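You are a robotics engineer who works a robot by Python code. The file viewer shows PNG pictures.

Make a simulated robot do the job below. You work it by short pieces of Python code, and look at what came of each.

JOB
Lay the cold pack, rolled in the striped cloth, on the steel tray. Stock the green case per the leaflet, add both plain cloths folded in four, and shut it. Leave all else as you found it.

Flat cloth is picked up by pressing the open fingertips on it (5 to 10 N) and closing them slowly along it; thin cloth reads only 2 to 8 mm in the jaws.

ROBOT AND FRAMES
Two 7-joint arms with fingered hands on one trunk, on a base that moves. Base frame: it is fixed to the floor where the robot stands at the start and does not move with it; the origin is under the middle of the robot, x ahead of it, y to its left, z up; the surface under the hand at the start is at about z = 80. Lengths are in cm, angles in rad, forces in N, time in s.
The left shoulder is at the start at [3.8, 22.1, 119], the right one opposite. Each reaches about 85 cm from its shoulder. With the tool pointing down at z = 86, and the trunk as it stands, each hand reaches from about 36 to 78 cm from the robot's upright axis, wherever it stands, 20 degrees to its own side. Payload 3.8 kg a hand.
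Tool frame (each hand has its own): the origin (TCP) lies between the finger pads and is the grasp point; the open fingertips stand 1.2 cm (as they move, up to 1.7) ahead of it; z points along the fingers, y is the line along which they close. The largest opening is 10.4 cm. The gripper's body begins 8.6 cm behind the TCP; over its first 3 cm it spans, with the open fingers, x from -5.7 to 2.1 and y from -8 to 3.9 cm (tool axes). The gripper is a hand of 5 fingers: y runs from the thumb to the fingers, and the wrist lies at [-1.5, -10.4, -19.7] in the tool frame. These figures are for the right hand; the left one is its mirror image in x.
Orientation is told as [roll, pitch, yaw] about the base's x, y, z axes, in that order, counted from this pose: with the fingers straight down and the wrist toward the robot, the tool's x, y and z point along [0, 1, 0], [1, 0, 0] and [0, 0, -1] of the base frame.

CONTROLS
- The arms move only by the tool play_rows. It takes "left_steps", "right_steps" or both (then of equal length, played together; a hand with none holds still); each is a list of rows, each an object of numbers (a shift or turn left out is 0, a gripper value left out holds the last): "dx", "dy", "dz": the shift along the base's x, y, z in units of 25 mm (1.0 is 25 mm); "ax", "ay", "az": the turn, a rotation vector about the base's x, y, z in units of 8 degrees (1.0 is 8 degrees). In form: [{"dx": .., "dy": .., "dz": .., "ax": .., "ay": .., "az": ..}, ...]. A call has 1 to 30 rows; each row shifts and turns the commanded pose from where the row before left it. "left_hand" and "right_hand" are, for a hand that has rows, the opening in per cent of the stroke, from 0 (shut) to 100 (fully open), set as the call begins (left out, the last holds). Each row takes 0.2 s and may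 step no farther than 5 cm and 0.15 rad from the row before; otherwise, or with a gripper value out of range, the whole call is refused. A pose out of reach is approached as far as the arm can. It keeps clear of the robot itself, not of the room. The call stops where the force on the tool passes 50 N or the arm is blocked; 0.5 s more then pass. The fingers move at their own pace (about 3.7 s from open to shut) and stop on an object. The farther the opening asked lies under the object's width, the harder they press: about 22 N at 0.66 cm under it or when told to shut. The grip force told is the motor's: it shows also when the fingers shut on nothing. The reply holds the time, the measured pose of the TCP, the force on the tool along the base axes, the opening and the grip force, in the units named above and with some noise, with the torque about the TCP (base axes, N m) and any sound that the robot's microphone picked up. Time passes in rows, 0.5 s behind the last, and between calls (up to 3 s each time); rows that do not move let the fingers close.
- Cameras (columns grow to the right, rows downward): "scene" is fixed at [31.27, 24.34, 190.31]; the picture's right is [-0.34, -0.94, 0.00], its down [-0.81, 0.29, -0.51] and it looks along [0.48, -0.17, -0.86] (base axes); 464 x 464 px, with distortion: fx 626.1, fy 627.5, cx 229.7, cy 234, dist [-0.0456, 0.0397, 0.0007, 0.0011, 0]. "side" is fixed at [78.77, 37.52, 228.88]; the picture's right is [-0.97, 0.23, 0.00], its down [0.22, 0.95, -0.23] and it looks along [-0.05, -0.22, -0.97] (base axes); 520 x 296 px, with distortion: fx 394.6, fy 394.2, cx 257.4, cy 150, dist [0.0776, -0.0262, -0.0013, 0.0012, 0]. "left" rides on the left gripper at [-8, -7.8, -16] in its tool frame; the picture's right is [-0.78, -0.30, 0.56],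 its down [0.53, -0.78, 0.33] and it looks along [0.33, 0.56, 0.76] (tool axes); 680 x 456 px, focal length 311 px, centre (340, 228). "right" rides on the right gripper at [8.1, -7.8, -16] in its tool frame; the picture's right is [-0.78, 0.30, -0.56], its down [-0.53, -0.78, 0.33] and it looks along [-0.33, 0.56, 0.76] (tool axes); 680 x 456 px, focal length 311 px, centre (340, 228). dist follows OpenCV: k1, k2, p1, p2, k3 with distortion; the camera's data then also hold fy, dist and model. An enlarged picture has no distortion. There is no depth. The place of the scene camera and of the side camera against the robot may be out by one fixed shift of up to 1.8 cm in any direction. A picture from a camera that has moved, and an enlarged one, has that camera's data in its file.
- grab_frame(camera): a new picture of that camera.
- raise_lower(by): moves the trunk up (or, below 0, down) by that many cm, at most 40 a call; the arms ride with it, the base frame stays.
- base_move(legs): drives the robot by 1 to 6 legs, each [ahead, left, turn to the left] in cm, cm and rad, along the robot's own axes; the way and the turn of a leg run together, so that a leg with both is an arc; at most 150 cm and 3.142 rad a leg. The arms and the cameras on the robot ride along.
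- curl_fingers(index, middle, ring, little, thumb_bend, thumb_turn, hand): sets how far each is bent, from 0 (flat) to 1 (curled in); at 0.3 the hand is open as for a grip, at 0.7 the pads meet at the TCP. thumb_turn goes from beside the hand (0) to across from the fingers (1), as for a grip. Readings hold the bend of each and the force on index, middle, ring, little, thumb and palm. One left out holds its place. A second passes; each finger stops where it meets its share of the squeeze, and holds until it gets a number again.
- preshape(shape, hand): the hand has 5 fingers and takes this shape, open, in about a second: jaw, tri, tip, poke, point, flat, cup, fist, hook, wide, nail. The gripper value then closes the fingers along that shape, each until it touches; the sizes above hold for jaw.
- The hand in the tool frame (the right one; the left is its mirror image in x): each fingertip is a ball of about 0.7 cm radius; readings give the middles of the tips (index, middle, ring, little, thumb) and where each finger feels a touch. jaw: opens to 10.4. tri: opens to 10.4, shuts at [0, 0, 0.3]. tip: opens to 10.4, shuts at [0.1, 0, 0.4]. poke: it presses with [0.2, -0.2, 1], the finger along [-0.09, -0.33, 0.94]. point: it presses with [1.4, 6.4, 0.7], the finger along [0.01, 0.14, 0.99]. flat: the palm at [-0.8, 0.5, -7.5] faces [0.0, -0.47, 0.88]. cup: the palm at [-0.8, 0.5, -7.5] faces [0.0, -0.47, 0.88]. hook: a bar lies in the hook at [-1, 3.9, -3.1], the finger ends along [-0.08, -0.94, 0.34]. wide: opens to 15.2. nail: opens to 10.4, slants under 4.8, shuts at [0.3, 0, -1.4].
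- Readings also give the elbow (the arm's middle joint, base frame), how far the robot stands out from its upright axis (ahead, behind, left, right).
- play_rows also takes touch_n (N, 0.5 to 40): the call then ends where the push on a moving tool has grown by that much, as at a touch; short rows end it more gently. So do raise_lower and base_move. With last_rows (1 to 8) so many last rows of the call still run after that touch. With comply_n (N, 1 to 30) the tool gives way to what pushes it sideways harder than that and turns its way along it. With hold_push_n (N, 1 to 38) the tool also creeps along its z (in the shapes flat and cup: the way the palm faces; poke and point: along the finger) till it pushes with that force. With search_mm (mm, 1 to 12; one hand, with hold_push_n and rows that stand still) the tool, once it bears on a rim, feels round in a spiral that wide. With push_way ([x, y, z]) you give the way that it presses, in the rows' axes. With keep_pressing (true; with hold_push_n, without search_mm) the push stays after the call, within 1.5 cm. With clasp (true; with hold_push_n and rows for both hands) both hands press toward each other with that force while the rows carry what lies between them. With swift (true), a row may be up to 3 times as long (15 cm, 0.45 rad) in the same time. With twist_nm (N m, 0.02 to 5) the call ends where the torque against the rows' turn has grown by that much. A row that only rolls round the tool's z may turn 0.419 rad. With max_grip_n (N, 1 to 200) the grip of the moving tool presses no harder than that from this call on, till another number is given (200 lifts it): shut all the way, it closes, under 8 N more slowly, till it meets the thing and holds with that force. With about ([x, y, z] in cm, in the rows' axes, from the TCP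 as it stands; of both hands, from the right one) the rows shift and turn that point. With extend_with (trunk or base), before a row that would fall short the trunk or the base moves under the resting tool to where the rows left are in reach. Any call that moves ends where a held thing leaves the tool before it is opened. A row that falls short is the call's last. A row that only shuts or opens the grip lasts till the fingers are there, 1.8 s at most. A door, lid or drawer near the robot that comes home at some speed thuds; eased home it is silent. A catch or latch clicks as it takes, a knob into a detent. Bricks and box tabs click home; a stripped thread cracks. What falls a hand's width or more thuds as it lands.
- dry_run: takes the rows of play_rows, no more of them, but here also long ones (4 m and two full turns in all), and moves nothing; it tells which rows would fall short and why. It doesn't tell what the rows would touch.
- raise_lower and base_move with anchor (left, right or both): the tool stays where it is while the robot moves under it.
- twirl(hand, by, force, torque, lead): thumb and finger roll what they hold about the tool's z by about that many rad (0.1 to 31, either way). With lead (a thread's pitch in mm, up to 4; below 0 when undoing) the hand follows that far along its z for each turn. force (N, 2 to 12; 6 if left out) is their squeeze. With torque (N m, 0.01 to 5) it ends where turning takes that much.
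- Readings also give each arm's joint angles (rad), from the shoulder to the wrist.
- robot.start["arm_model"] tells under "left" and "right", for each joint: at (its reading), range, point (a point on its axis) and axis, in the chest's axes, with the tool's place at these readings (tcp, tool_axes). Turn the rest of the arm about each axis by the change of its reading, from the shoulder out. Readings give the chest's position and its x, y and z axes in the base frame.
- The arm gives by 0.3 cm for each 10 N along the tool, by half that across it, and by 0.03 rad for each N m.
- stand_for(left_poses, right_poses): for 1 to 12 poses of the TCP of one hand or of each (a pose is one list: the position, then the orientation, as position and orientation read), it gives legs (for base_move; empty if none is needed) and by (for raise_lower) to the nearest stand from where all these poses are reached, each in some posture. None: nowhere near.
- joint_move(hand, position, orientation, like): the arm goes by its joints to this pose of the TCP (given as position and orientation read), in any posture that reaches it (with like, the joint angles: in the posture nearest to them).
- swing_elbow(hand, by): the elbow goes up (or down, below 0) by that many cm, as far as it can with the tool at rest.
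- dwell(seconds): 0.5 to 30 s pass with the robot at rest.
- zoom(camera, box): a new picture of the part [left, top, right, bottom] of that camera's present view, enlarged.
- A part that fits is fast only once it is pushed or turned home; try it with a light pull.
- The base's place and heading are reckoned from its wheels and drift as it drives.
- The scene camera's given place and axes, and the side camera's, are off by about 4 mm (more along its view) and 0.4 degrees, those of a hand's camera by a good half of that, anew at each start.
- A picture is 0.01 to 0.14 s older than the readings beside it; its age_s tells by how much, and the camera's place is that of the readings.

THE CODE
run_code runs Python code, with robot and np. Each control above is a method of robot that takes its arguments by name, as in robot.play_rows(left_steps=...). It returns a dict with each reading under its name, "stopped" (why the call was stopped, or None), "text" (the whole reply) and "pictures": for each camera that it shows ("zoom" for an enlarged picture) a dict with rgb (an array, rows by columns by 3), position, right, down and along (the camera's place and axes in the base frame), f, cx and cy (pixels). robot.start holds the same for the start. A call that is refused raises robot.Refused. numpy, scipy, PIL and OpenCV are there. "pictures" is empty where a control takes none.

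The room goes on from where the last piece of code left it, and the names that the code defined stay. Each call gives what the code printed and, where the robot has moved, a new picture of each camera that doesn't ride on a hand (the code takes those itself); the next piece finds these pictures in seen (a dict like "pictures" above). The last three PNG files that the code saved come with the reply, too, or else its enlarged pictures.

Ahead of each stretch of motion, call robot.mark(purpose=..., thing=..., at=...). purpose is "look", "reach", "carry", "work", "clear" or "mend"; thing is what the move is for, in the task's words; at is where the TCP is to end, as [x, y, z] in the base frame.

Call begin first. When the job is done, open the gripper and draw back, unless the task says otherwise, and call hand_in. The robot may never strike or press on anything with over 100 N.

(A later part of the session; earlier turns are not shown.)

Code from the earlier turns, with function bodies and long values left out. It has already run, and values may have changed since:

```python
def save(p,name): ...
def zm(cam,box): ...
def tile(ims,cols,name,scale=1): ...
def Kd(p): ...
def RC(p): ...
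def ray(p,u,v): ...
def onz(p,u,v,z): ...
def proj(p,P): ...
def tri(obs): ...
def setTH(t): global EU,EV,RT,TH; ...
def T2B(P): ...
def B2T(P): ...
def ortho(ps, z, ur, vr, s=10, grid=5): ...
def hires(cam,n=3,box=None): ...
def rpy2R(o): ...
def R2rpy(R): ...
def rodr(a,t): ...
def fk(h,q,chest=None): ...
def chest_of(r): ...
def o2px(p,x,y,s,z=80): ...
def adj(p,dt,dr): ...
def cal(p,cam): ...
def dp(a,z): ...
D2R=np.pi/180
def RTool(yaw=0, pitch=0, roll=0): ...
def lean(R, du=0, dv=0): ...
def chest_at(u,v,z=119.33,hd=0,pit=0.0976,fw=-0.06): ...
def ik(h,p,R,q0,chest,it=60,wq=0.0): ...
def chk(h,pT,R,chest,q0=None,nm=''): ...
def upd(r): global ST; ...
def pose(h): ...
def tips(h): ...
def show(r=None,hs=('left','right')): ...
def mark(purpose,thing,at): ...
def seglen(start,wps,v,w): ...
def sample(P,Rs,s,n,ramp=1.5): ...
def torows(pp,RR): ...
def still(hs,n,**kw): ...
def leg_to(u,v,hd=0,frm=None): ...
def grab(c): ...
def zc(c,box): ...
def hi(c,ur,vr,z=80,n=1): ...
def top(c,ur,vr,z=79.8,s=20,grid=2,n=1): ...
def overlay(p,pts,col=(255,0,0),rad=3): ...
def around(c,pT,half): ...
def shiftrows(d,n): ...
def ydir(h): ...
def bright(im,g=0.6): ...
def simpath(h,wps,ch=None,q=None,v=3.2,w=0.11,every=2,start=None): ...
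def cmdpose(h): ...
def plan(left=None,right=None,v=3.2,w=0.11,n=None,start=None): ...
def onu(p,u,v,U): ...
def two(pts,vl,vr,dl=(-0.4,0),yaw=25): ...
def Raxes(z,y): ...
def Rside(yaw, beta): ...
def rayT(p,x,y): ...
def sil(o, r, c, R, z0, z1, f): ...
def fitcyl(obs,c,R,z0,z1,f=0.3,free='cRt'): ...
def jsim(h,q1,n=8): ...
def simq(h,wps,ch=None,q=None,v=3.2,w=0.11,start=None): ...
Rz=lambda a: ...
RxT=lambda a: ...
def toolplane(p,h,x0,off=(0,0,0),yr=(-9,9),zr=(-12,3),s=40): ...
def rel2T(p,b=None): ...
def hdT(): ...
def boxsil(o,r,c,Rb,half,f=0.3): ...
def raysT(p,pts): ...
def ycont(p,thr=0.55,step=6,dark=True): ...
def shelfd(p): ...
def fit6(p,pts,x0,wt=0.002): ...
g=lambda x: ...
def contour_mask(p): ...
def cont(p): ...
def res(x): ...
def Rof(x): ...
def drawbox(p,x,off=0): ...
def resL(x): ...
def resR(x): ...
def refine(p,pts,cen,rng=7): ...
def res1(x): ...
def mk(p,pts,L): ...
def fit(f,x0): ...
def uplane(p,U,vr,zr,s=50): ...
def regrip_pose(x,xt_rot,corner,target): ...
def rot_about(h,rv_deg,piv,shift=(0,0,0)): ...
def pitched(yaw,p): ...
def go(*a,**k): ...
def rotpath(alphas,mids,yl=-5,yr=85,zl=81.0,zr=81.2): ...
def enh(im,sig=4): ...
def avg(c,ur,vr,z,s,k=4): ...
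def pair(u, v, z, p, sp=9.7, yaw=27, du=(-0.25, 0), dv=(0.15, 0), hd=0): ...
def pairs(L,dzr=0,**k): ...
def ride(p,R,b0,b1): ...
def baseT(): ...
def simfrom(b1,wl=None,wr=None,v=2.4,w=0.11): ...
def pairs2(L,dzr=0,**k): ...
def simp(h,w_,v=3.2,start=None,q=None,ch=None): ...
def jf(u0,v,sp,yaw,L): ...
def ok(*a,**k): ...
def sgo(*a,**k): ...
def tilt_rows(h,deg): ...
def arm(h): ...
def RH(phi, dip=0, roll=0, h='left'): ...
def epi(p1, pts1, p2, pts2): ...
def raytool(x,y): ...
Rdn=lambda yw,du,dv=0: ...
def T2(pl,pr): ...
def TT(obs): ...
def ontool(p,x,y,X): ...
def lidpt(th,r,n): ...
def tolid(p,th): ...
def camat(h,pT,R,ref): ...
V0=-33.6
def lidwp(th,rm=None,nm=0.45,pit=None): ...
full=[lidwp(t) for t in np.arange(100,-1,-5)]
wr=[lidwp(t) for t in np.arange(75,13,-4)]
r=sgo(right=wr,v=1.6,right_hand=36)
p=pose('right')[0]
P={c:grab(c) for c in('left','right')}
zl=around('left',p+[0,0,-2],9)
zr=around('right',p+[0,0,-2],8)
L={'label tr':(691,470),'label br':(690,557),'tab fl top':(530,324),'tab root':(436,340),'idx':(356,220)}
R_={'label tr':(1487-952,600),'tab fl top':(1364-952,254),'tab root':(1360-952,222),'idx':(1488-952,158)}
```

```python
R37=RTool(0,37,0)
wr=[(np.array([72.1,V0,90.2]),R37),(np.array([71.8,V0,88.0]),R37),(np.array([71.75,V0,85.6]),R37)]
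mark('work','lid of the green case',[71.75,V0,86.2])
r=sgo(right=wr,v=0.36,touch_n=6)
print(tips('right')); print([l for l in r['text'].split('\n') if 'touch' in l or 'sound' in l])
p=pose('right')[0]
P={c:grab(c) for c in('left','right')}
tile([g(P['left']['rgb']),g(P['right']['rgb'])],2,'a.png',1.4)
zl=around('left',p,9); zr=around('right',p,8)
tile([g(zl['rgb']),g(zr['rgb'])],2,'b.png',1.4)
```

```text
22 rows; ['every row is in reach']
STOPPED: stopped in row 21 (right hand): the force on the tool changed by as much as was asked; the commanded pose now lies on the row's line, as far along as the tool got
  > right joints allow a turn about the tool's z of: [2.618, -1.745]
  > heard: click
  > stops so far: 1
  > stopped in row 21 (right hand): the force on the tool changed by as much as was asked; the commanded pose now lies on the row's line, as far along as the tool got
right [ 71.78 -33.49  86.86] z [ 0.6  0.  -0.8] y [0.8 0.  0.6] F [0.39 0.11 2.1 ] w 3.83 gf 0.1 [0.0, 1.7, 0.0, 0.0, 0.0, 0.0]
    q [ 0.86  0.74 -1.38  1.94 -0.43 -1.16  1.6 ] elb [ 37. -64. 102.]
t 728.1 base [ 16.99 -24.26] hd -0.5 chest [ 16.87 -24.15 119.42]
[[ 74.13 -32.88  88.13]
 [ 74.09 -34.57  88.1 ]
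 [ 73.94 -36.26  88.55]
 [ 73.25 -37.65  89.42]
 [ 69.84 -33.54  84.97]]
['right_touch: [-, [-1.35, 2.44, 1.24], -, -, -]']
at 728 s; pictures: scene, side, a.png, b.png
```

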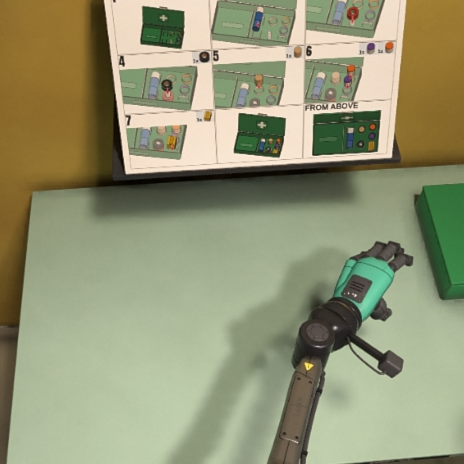

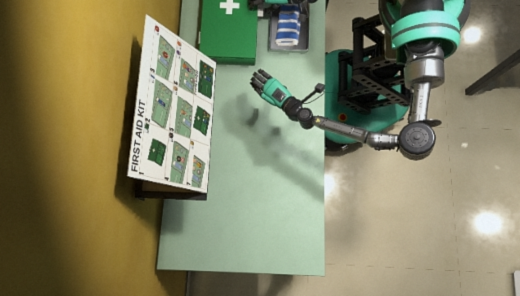

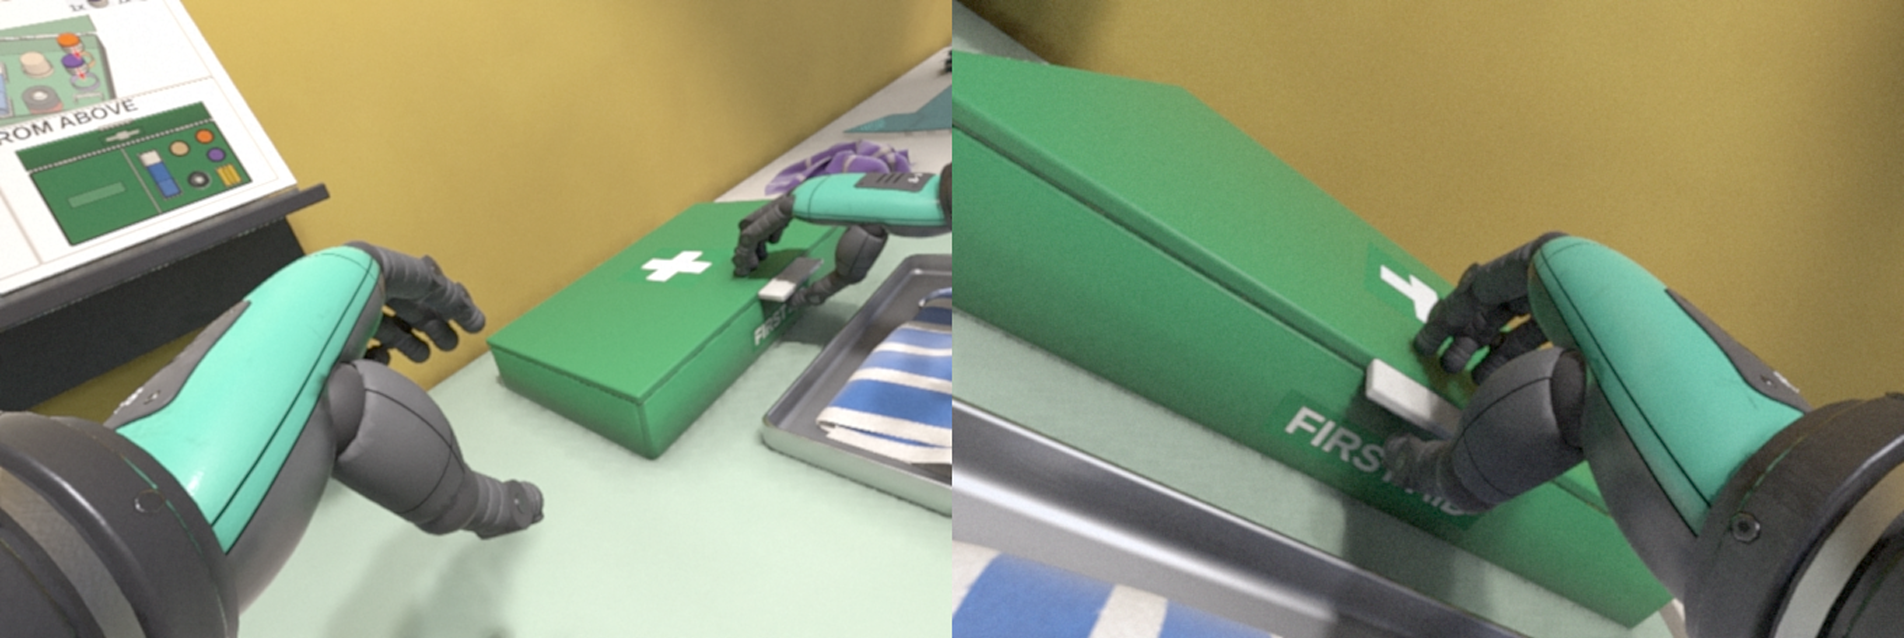

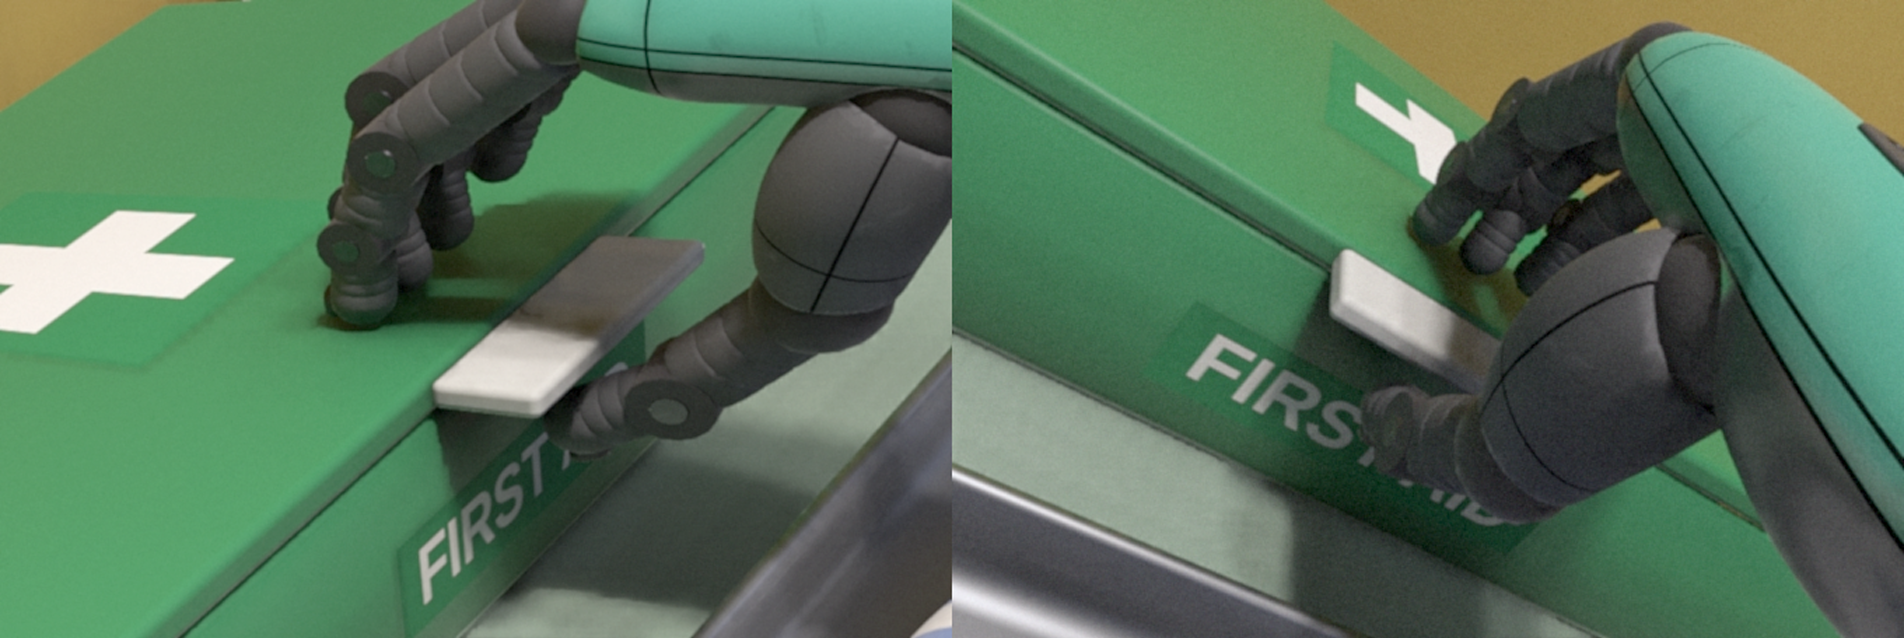

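```python
z1=zc('left',[335,225,485,325]); z2=zc('right',[0,40,240,200])
tile([g(z1['rgb']),g(z2['rgb'])],2,'a.png',1.4)
z3=zc('scene',[384,170,464,310])
tile([g(z3['rgb'])],1,'b.png',1.6)
```

```text
at 728 s; pictures: a.png, b.png
```

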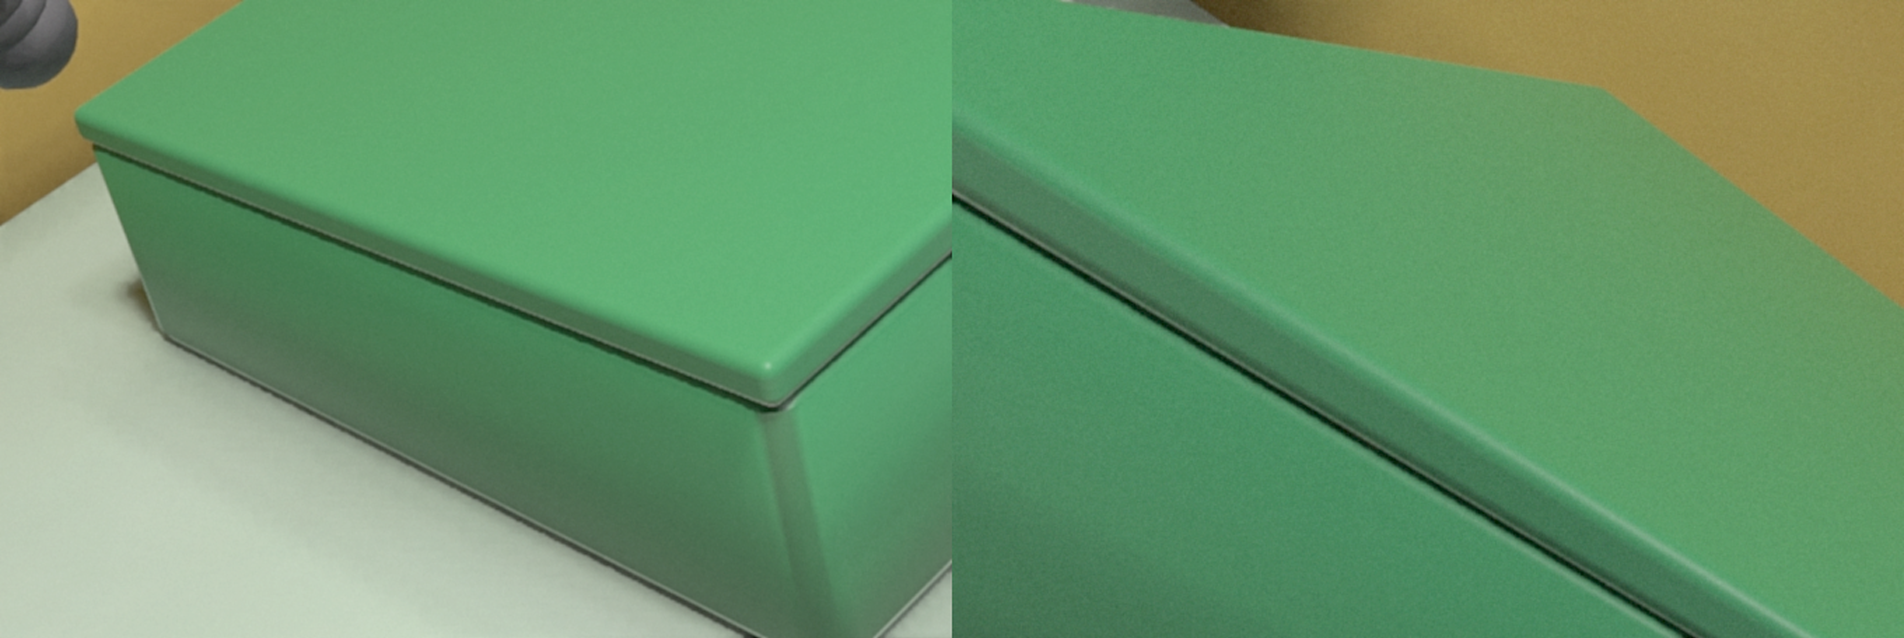

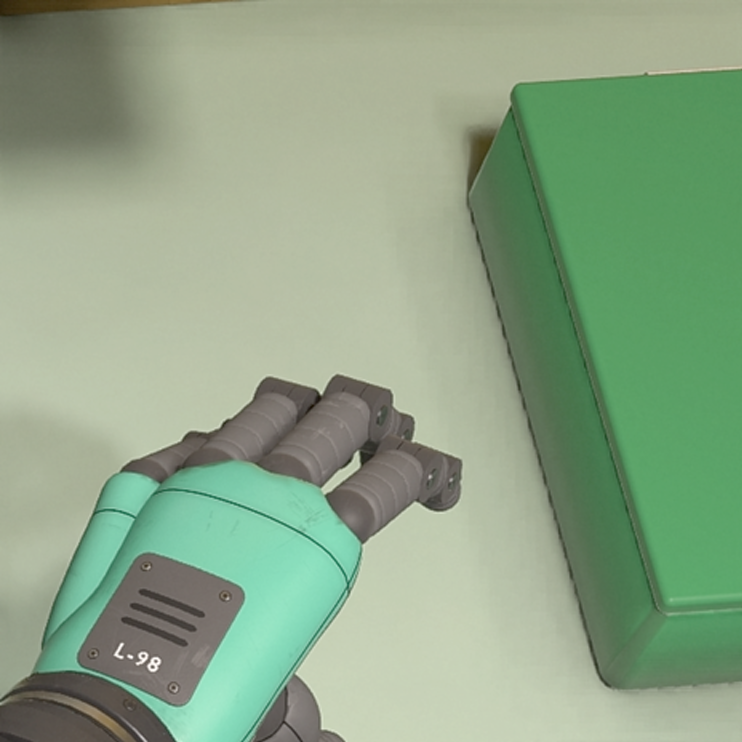

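```python
wr=[(np.array([70.6,V0,87.3]),R37),(np.array([69.5,V0,89.0]),R37),(np.array([68.3,V0-0.5,94]),RTool(3,32,0)),(np.array([66,V0-2,103.]),RTool(10,20,0))]
print(ok(right=wr,v=1.2)); simp('right',wr,v=1.2)
rows=plan(None,wr,1.2,0.11,None)['right'][0]; print(len(rows)); print(np.array([B2T(x) for x in rows[:8]]) if np.array(rows).ndim==2 else rows[:8])
```

```text
17 rows; ['every row is in reach']
True
right n 18 end [ 1.19  1.01 -1.12  2.33  0.54 -1.28  1.12] E 0.00 dq 0.08 mg [1.78 1.15 1.18 0.18 2.33 0.72 1.4 ] j6 -1.28..-1.16 wr [ 50. -40. 118.] elb [ 37. -70. 112.]
18
[[ 78.13 -12.97  86.86]
 [ 77.76 -13.13  86.95]
 [ 76.86 -13.45  87.45]
 [ 76.22 -13.62  88.41]
 [ 75.81 -13.75  89.47]
 [ 75.54 -13.89  90.54]
 [ 75.34 -14.08  91.66]
 [ 75.16 -14.28  92.79]]
at 728 s; pictures: scene, side
```

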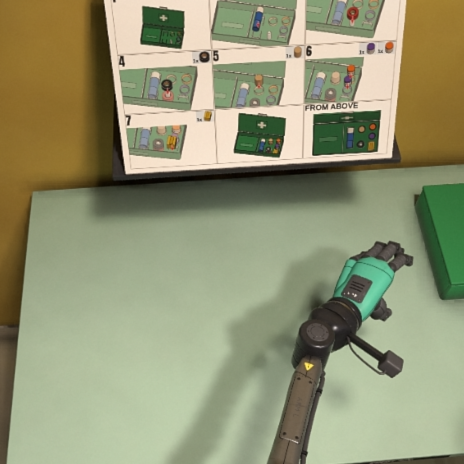

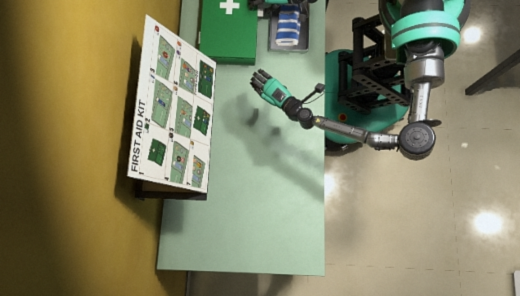

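```python
mark('clear','lid of the green case',wr[-1][0])
r=sgo(right=wr,v=1.2,right_hand=70)
P={c:grab(c) for c in('left','right')}
tile([g(P['left']['rgb']),g(P['right']['rgb'])],2,'a.png',1.4)
z1=zc('left',[480,150,680,380]); z2=zc('side',[190,0,330,80])
tile([g(z1['rgb']),g(z2['rgb'])],2,'b.png',1.4)
show()
```

```text
17 rows; ['every row is in reach']
  > right joints allow a turn about the tool's z of: [1.745, -4.014]
  > stops so far: 1
right [ 65.99 -35.66 102.91] z [ 0.34  0.06 -0.94] y [0.93 0.16 0.34] F [0.14 0.25 0.  ] w 7.16 gf 0.1 [0.0, 0.0, 0.0, 0.1, 0.0, 0.0]
    q [ 1.18  1.   -1.11  2.34  0.53 -1.29  1.12] elb [ 37. -70. 112.]
t 731.9 base [ 16.98 -24.26] hd -0.5 chest [ 16.87 -24.15 119.46]
left [66.08  1.84 98.91] z [ 0.28 -0.58 -0.77] y [ 0.76 -0.36  0.55] F [-0.28 -1.22 -1.1 ] w 7.31 gf 0.1 [0.0, 0.1, 0.0, 0.1, 0.1, 0.1]
    q [ 1.21  1.58 -1.45  1.94 -0.12  0.39  1.81] elb [ 24.  27. 118.]
right [ 65.99 -35.66 102.91] z [ 0.34  0.06 -0.94] y [0.93 0.16 0.34] F [0.14 0.25 0.  ] w 7.16 gf 0.1 [0.0, 0.0, 0.0, 0.1, 0.0, 0.0]
    q [ 1.18  1.   -1.11  2.34  0.53 -1.29  1.12] elb [ 37. -70. 112.]
t 731.9 base [ 16.98 -24.26] hd -0.5 chest [ 16.87 -24.15 119.46]
at 732 s; pictures: scene, side, a.png, b.png
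```

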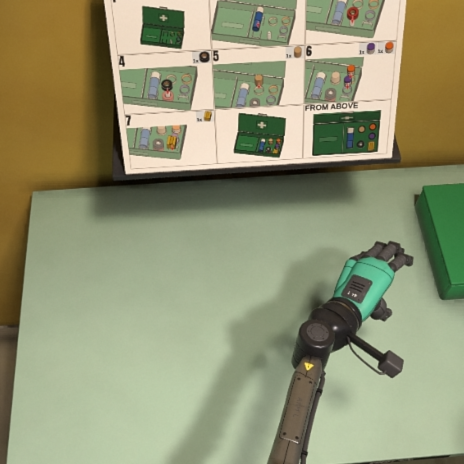

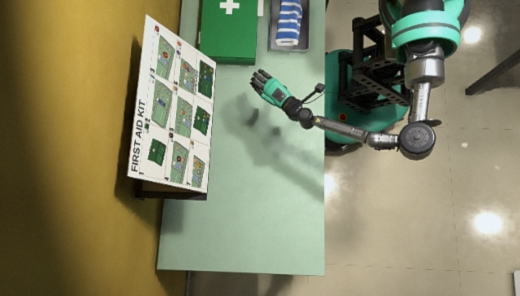

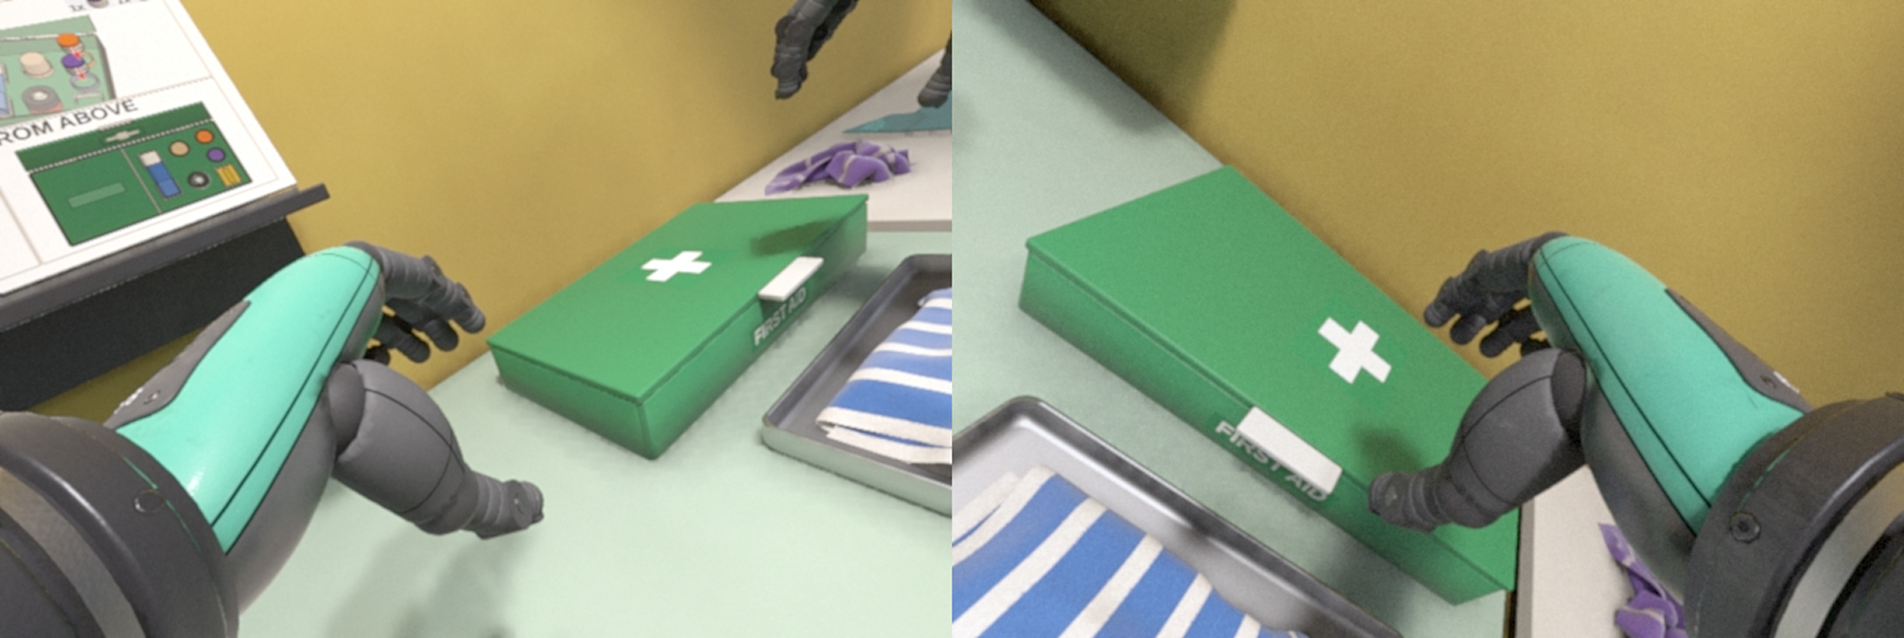

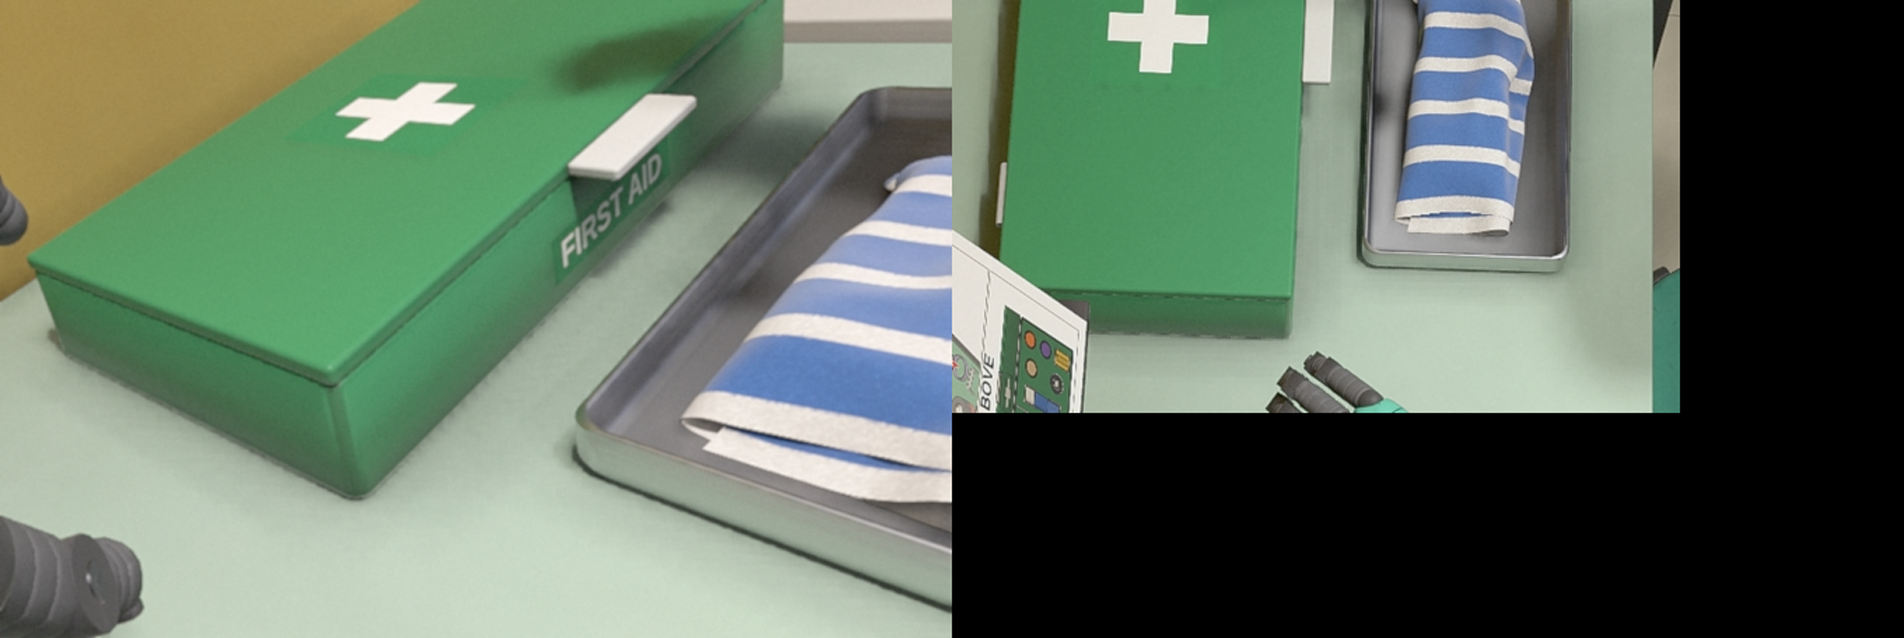

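```python
S=robot.start['pictures']
tile([g(S['side']['rgb']),g(grab('side')['rgb'])],2,'a.png',1.8)
tile([g(S['scene']['rgb']),g(grab('scene')['rgb'])],2,'b.png',1.8)
```

```text
at 732 s; pictures: a.png, b.png
```

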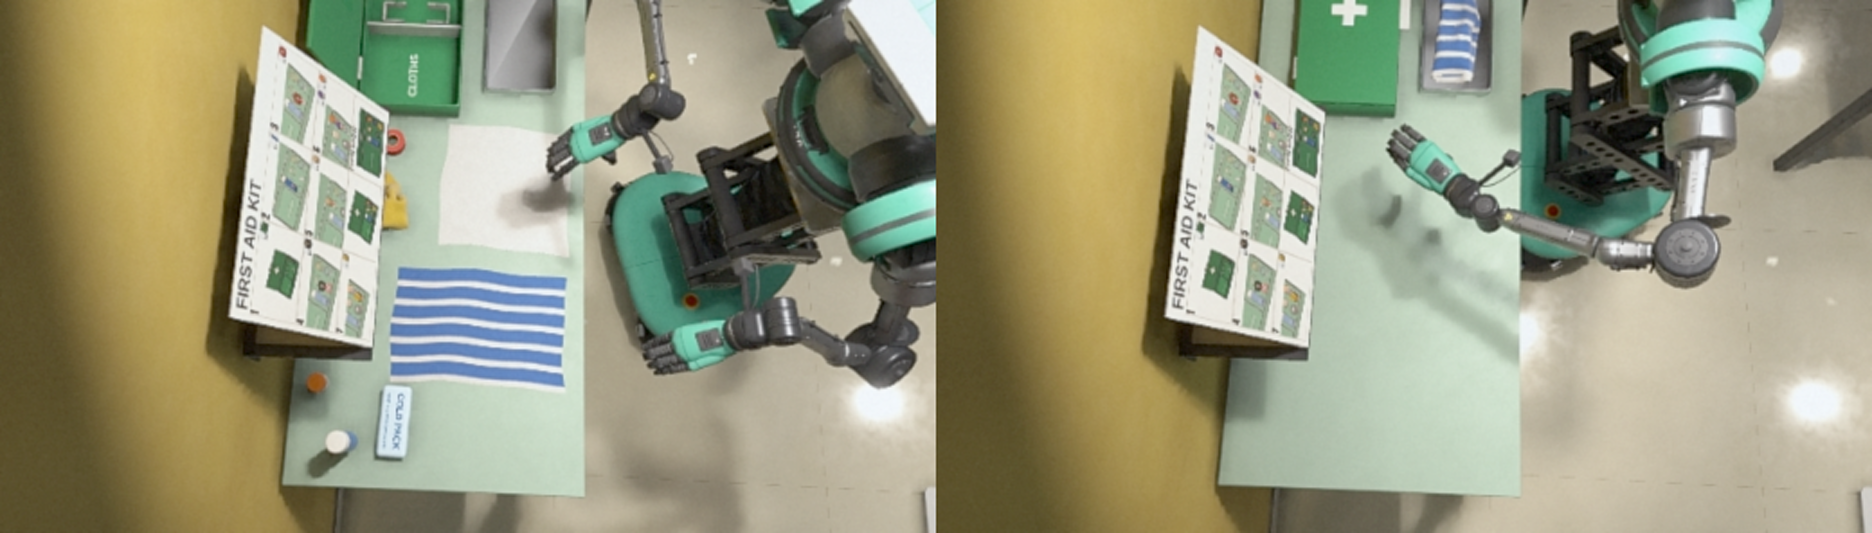

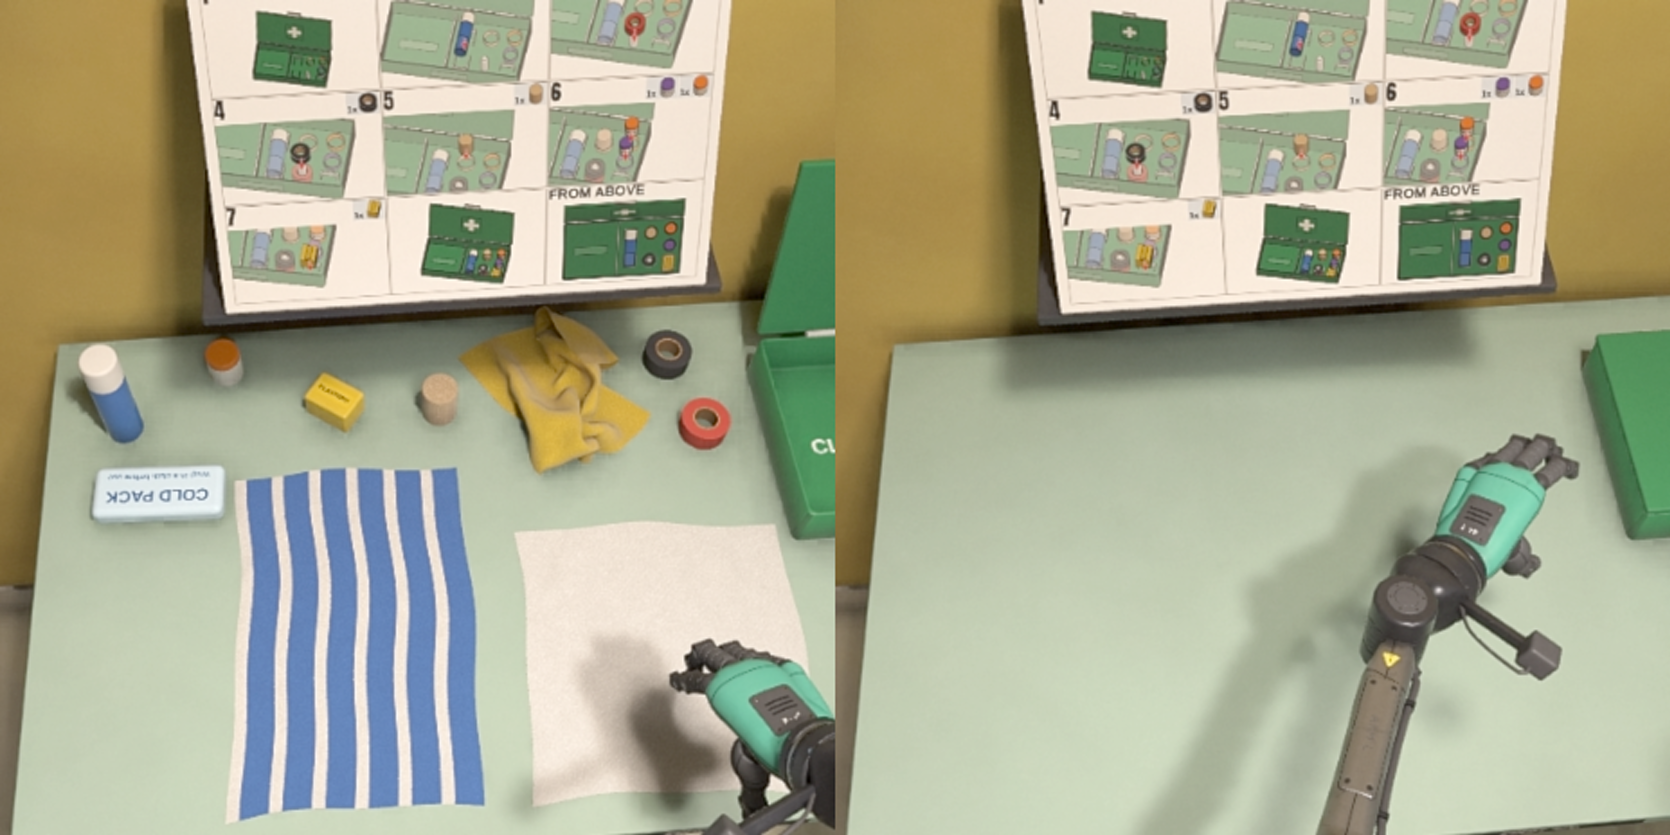

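Request:
hand_in()

```text
Handed in.
```

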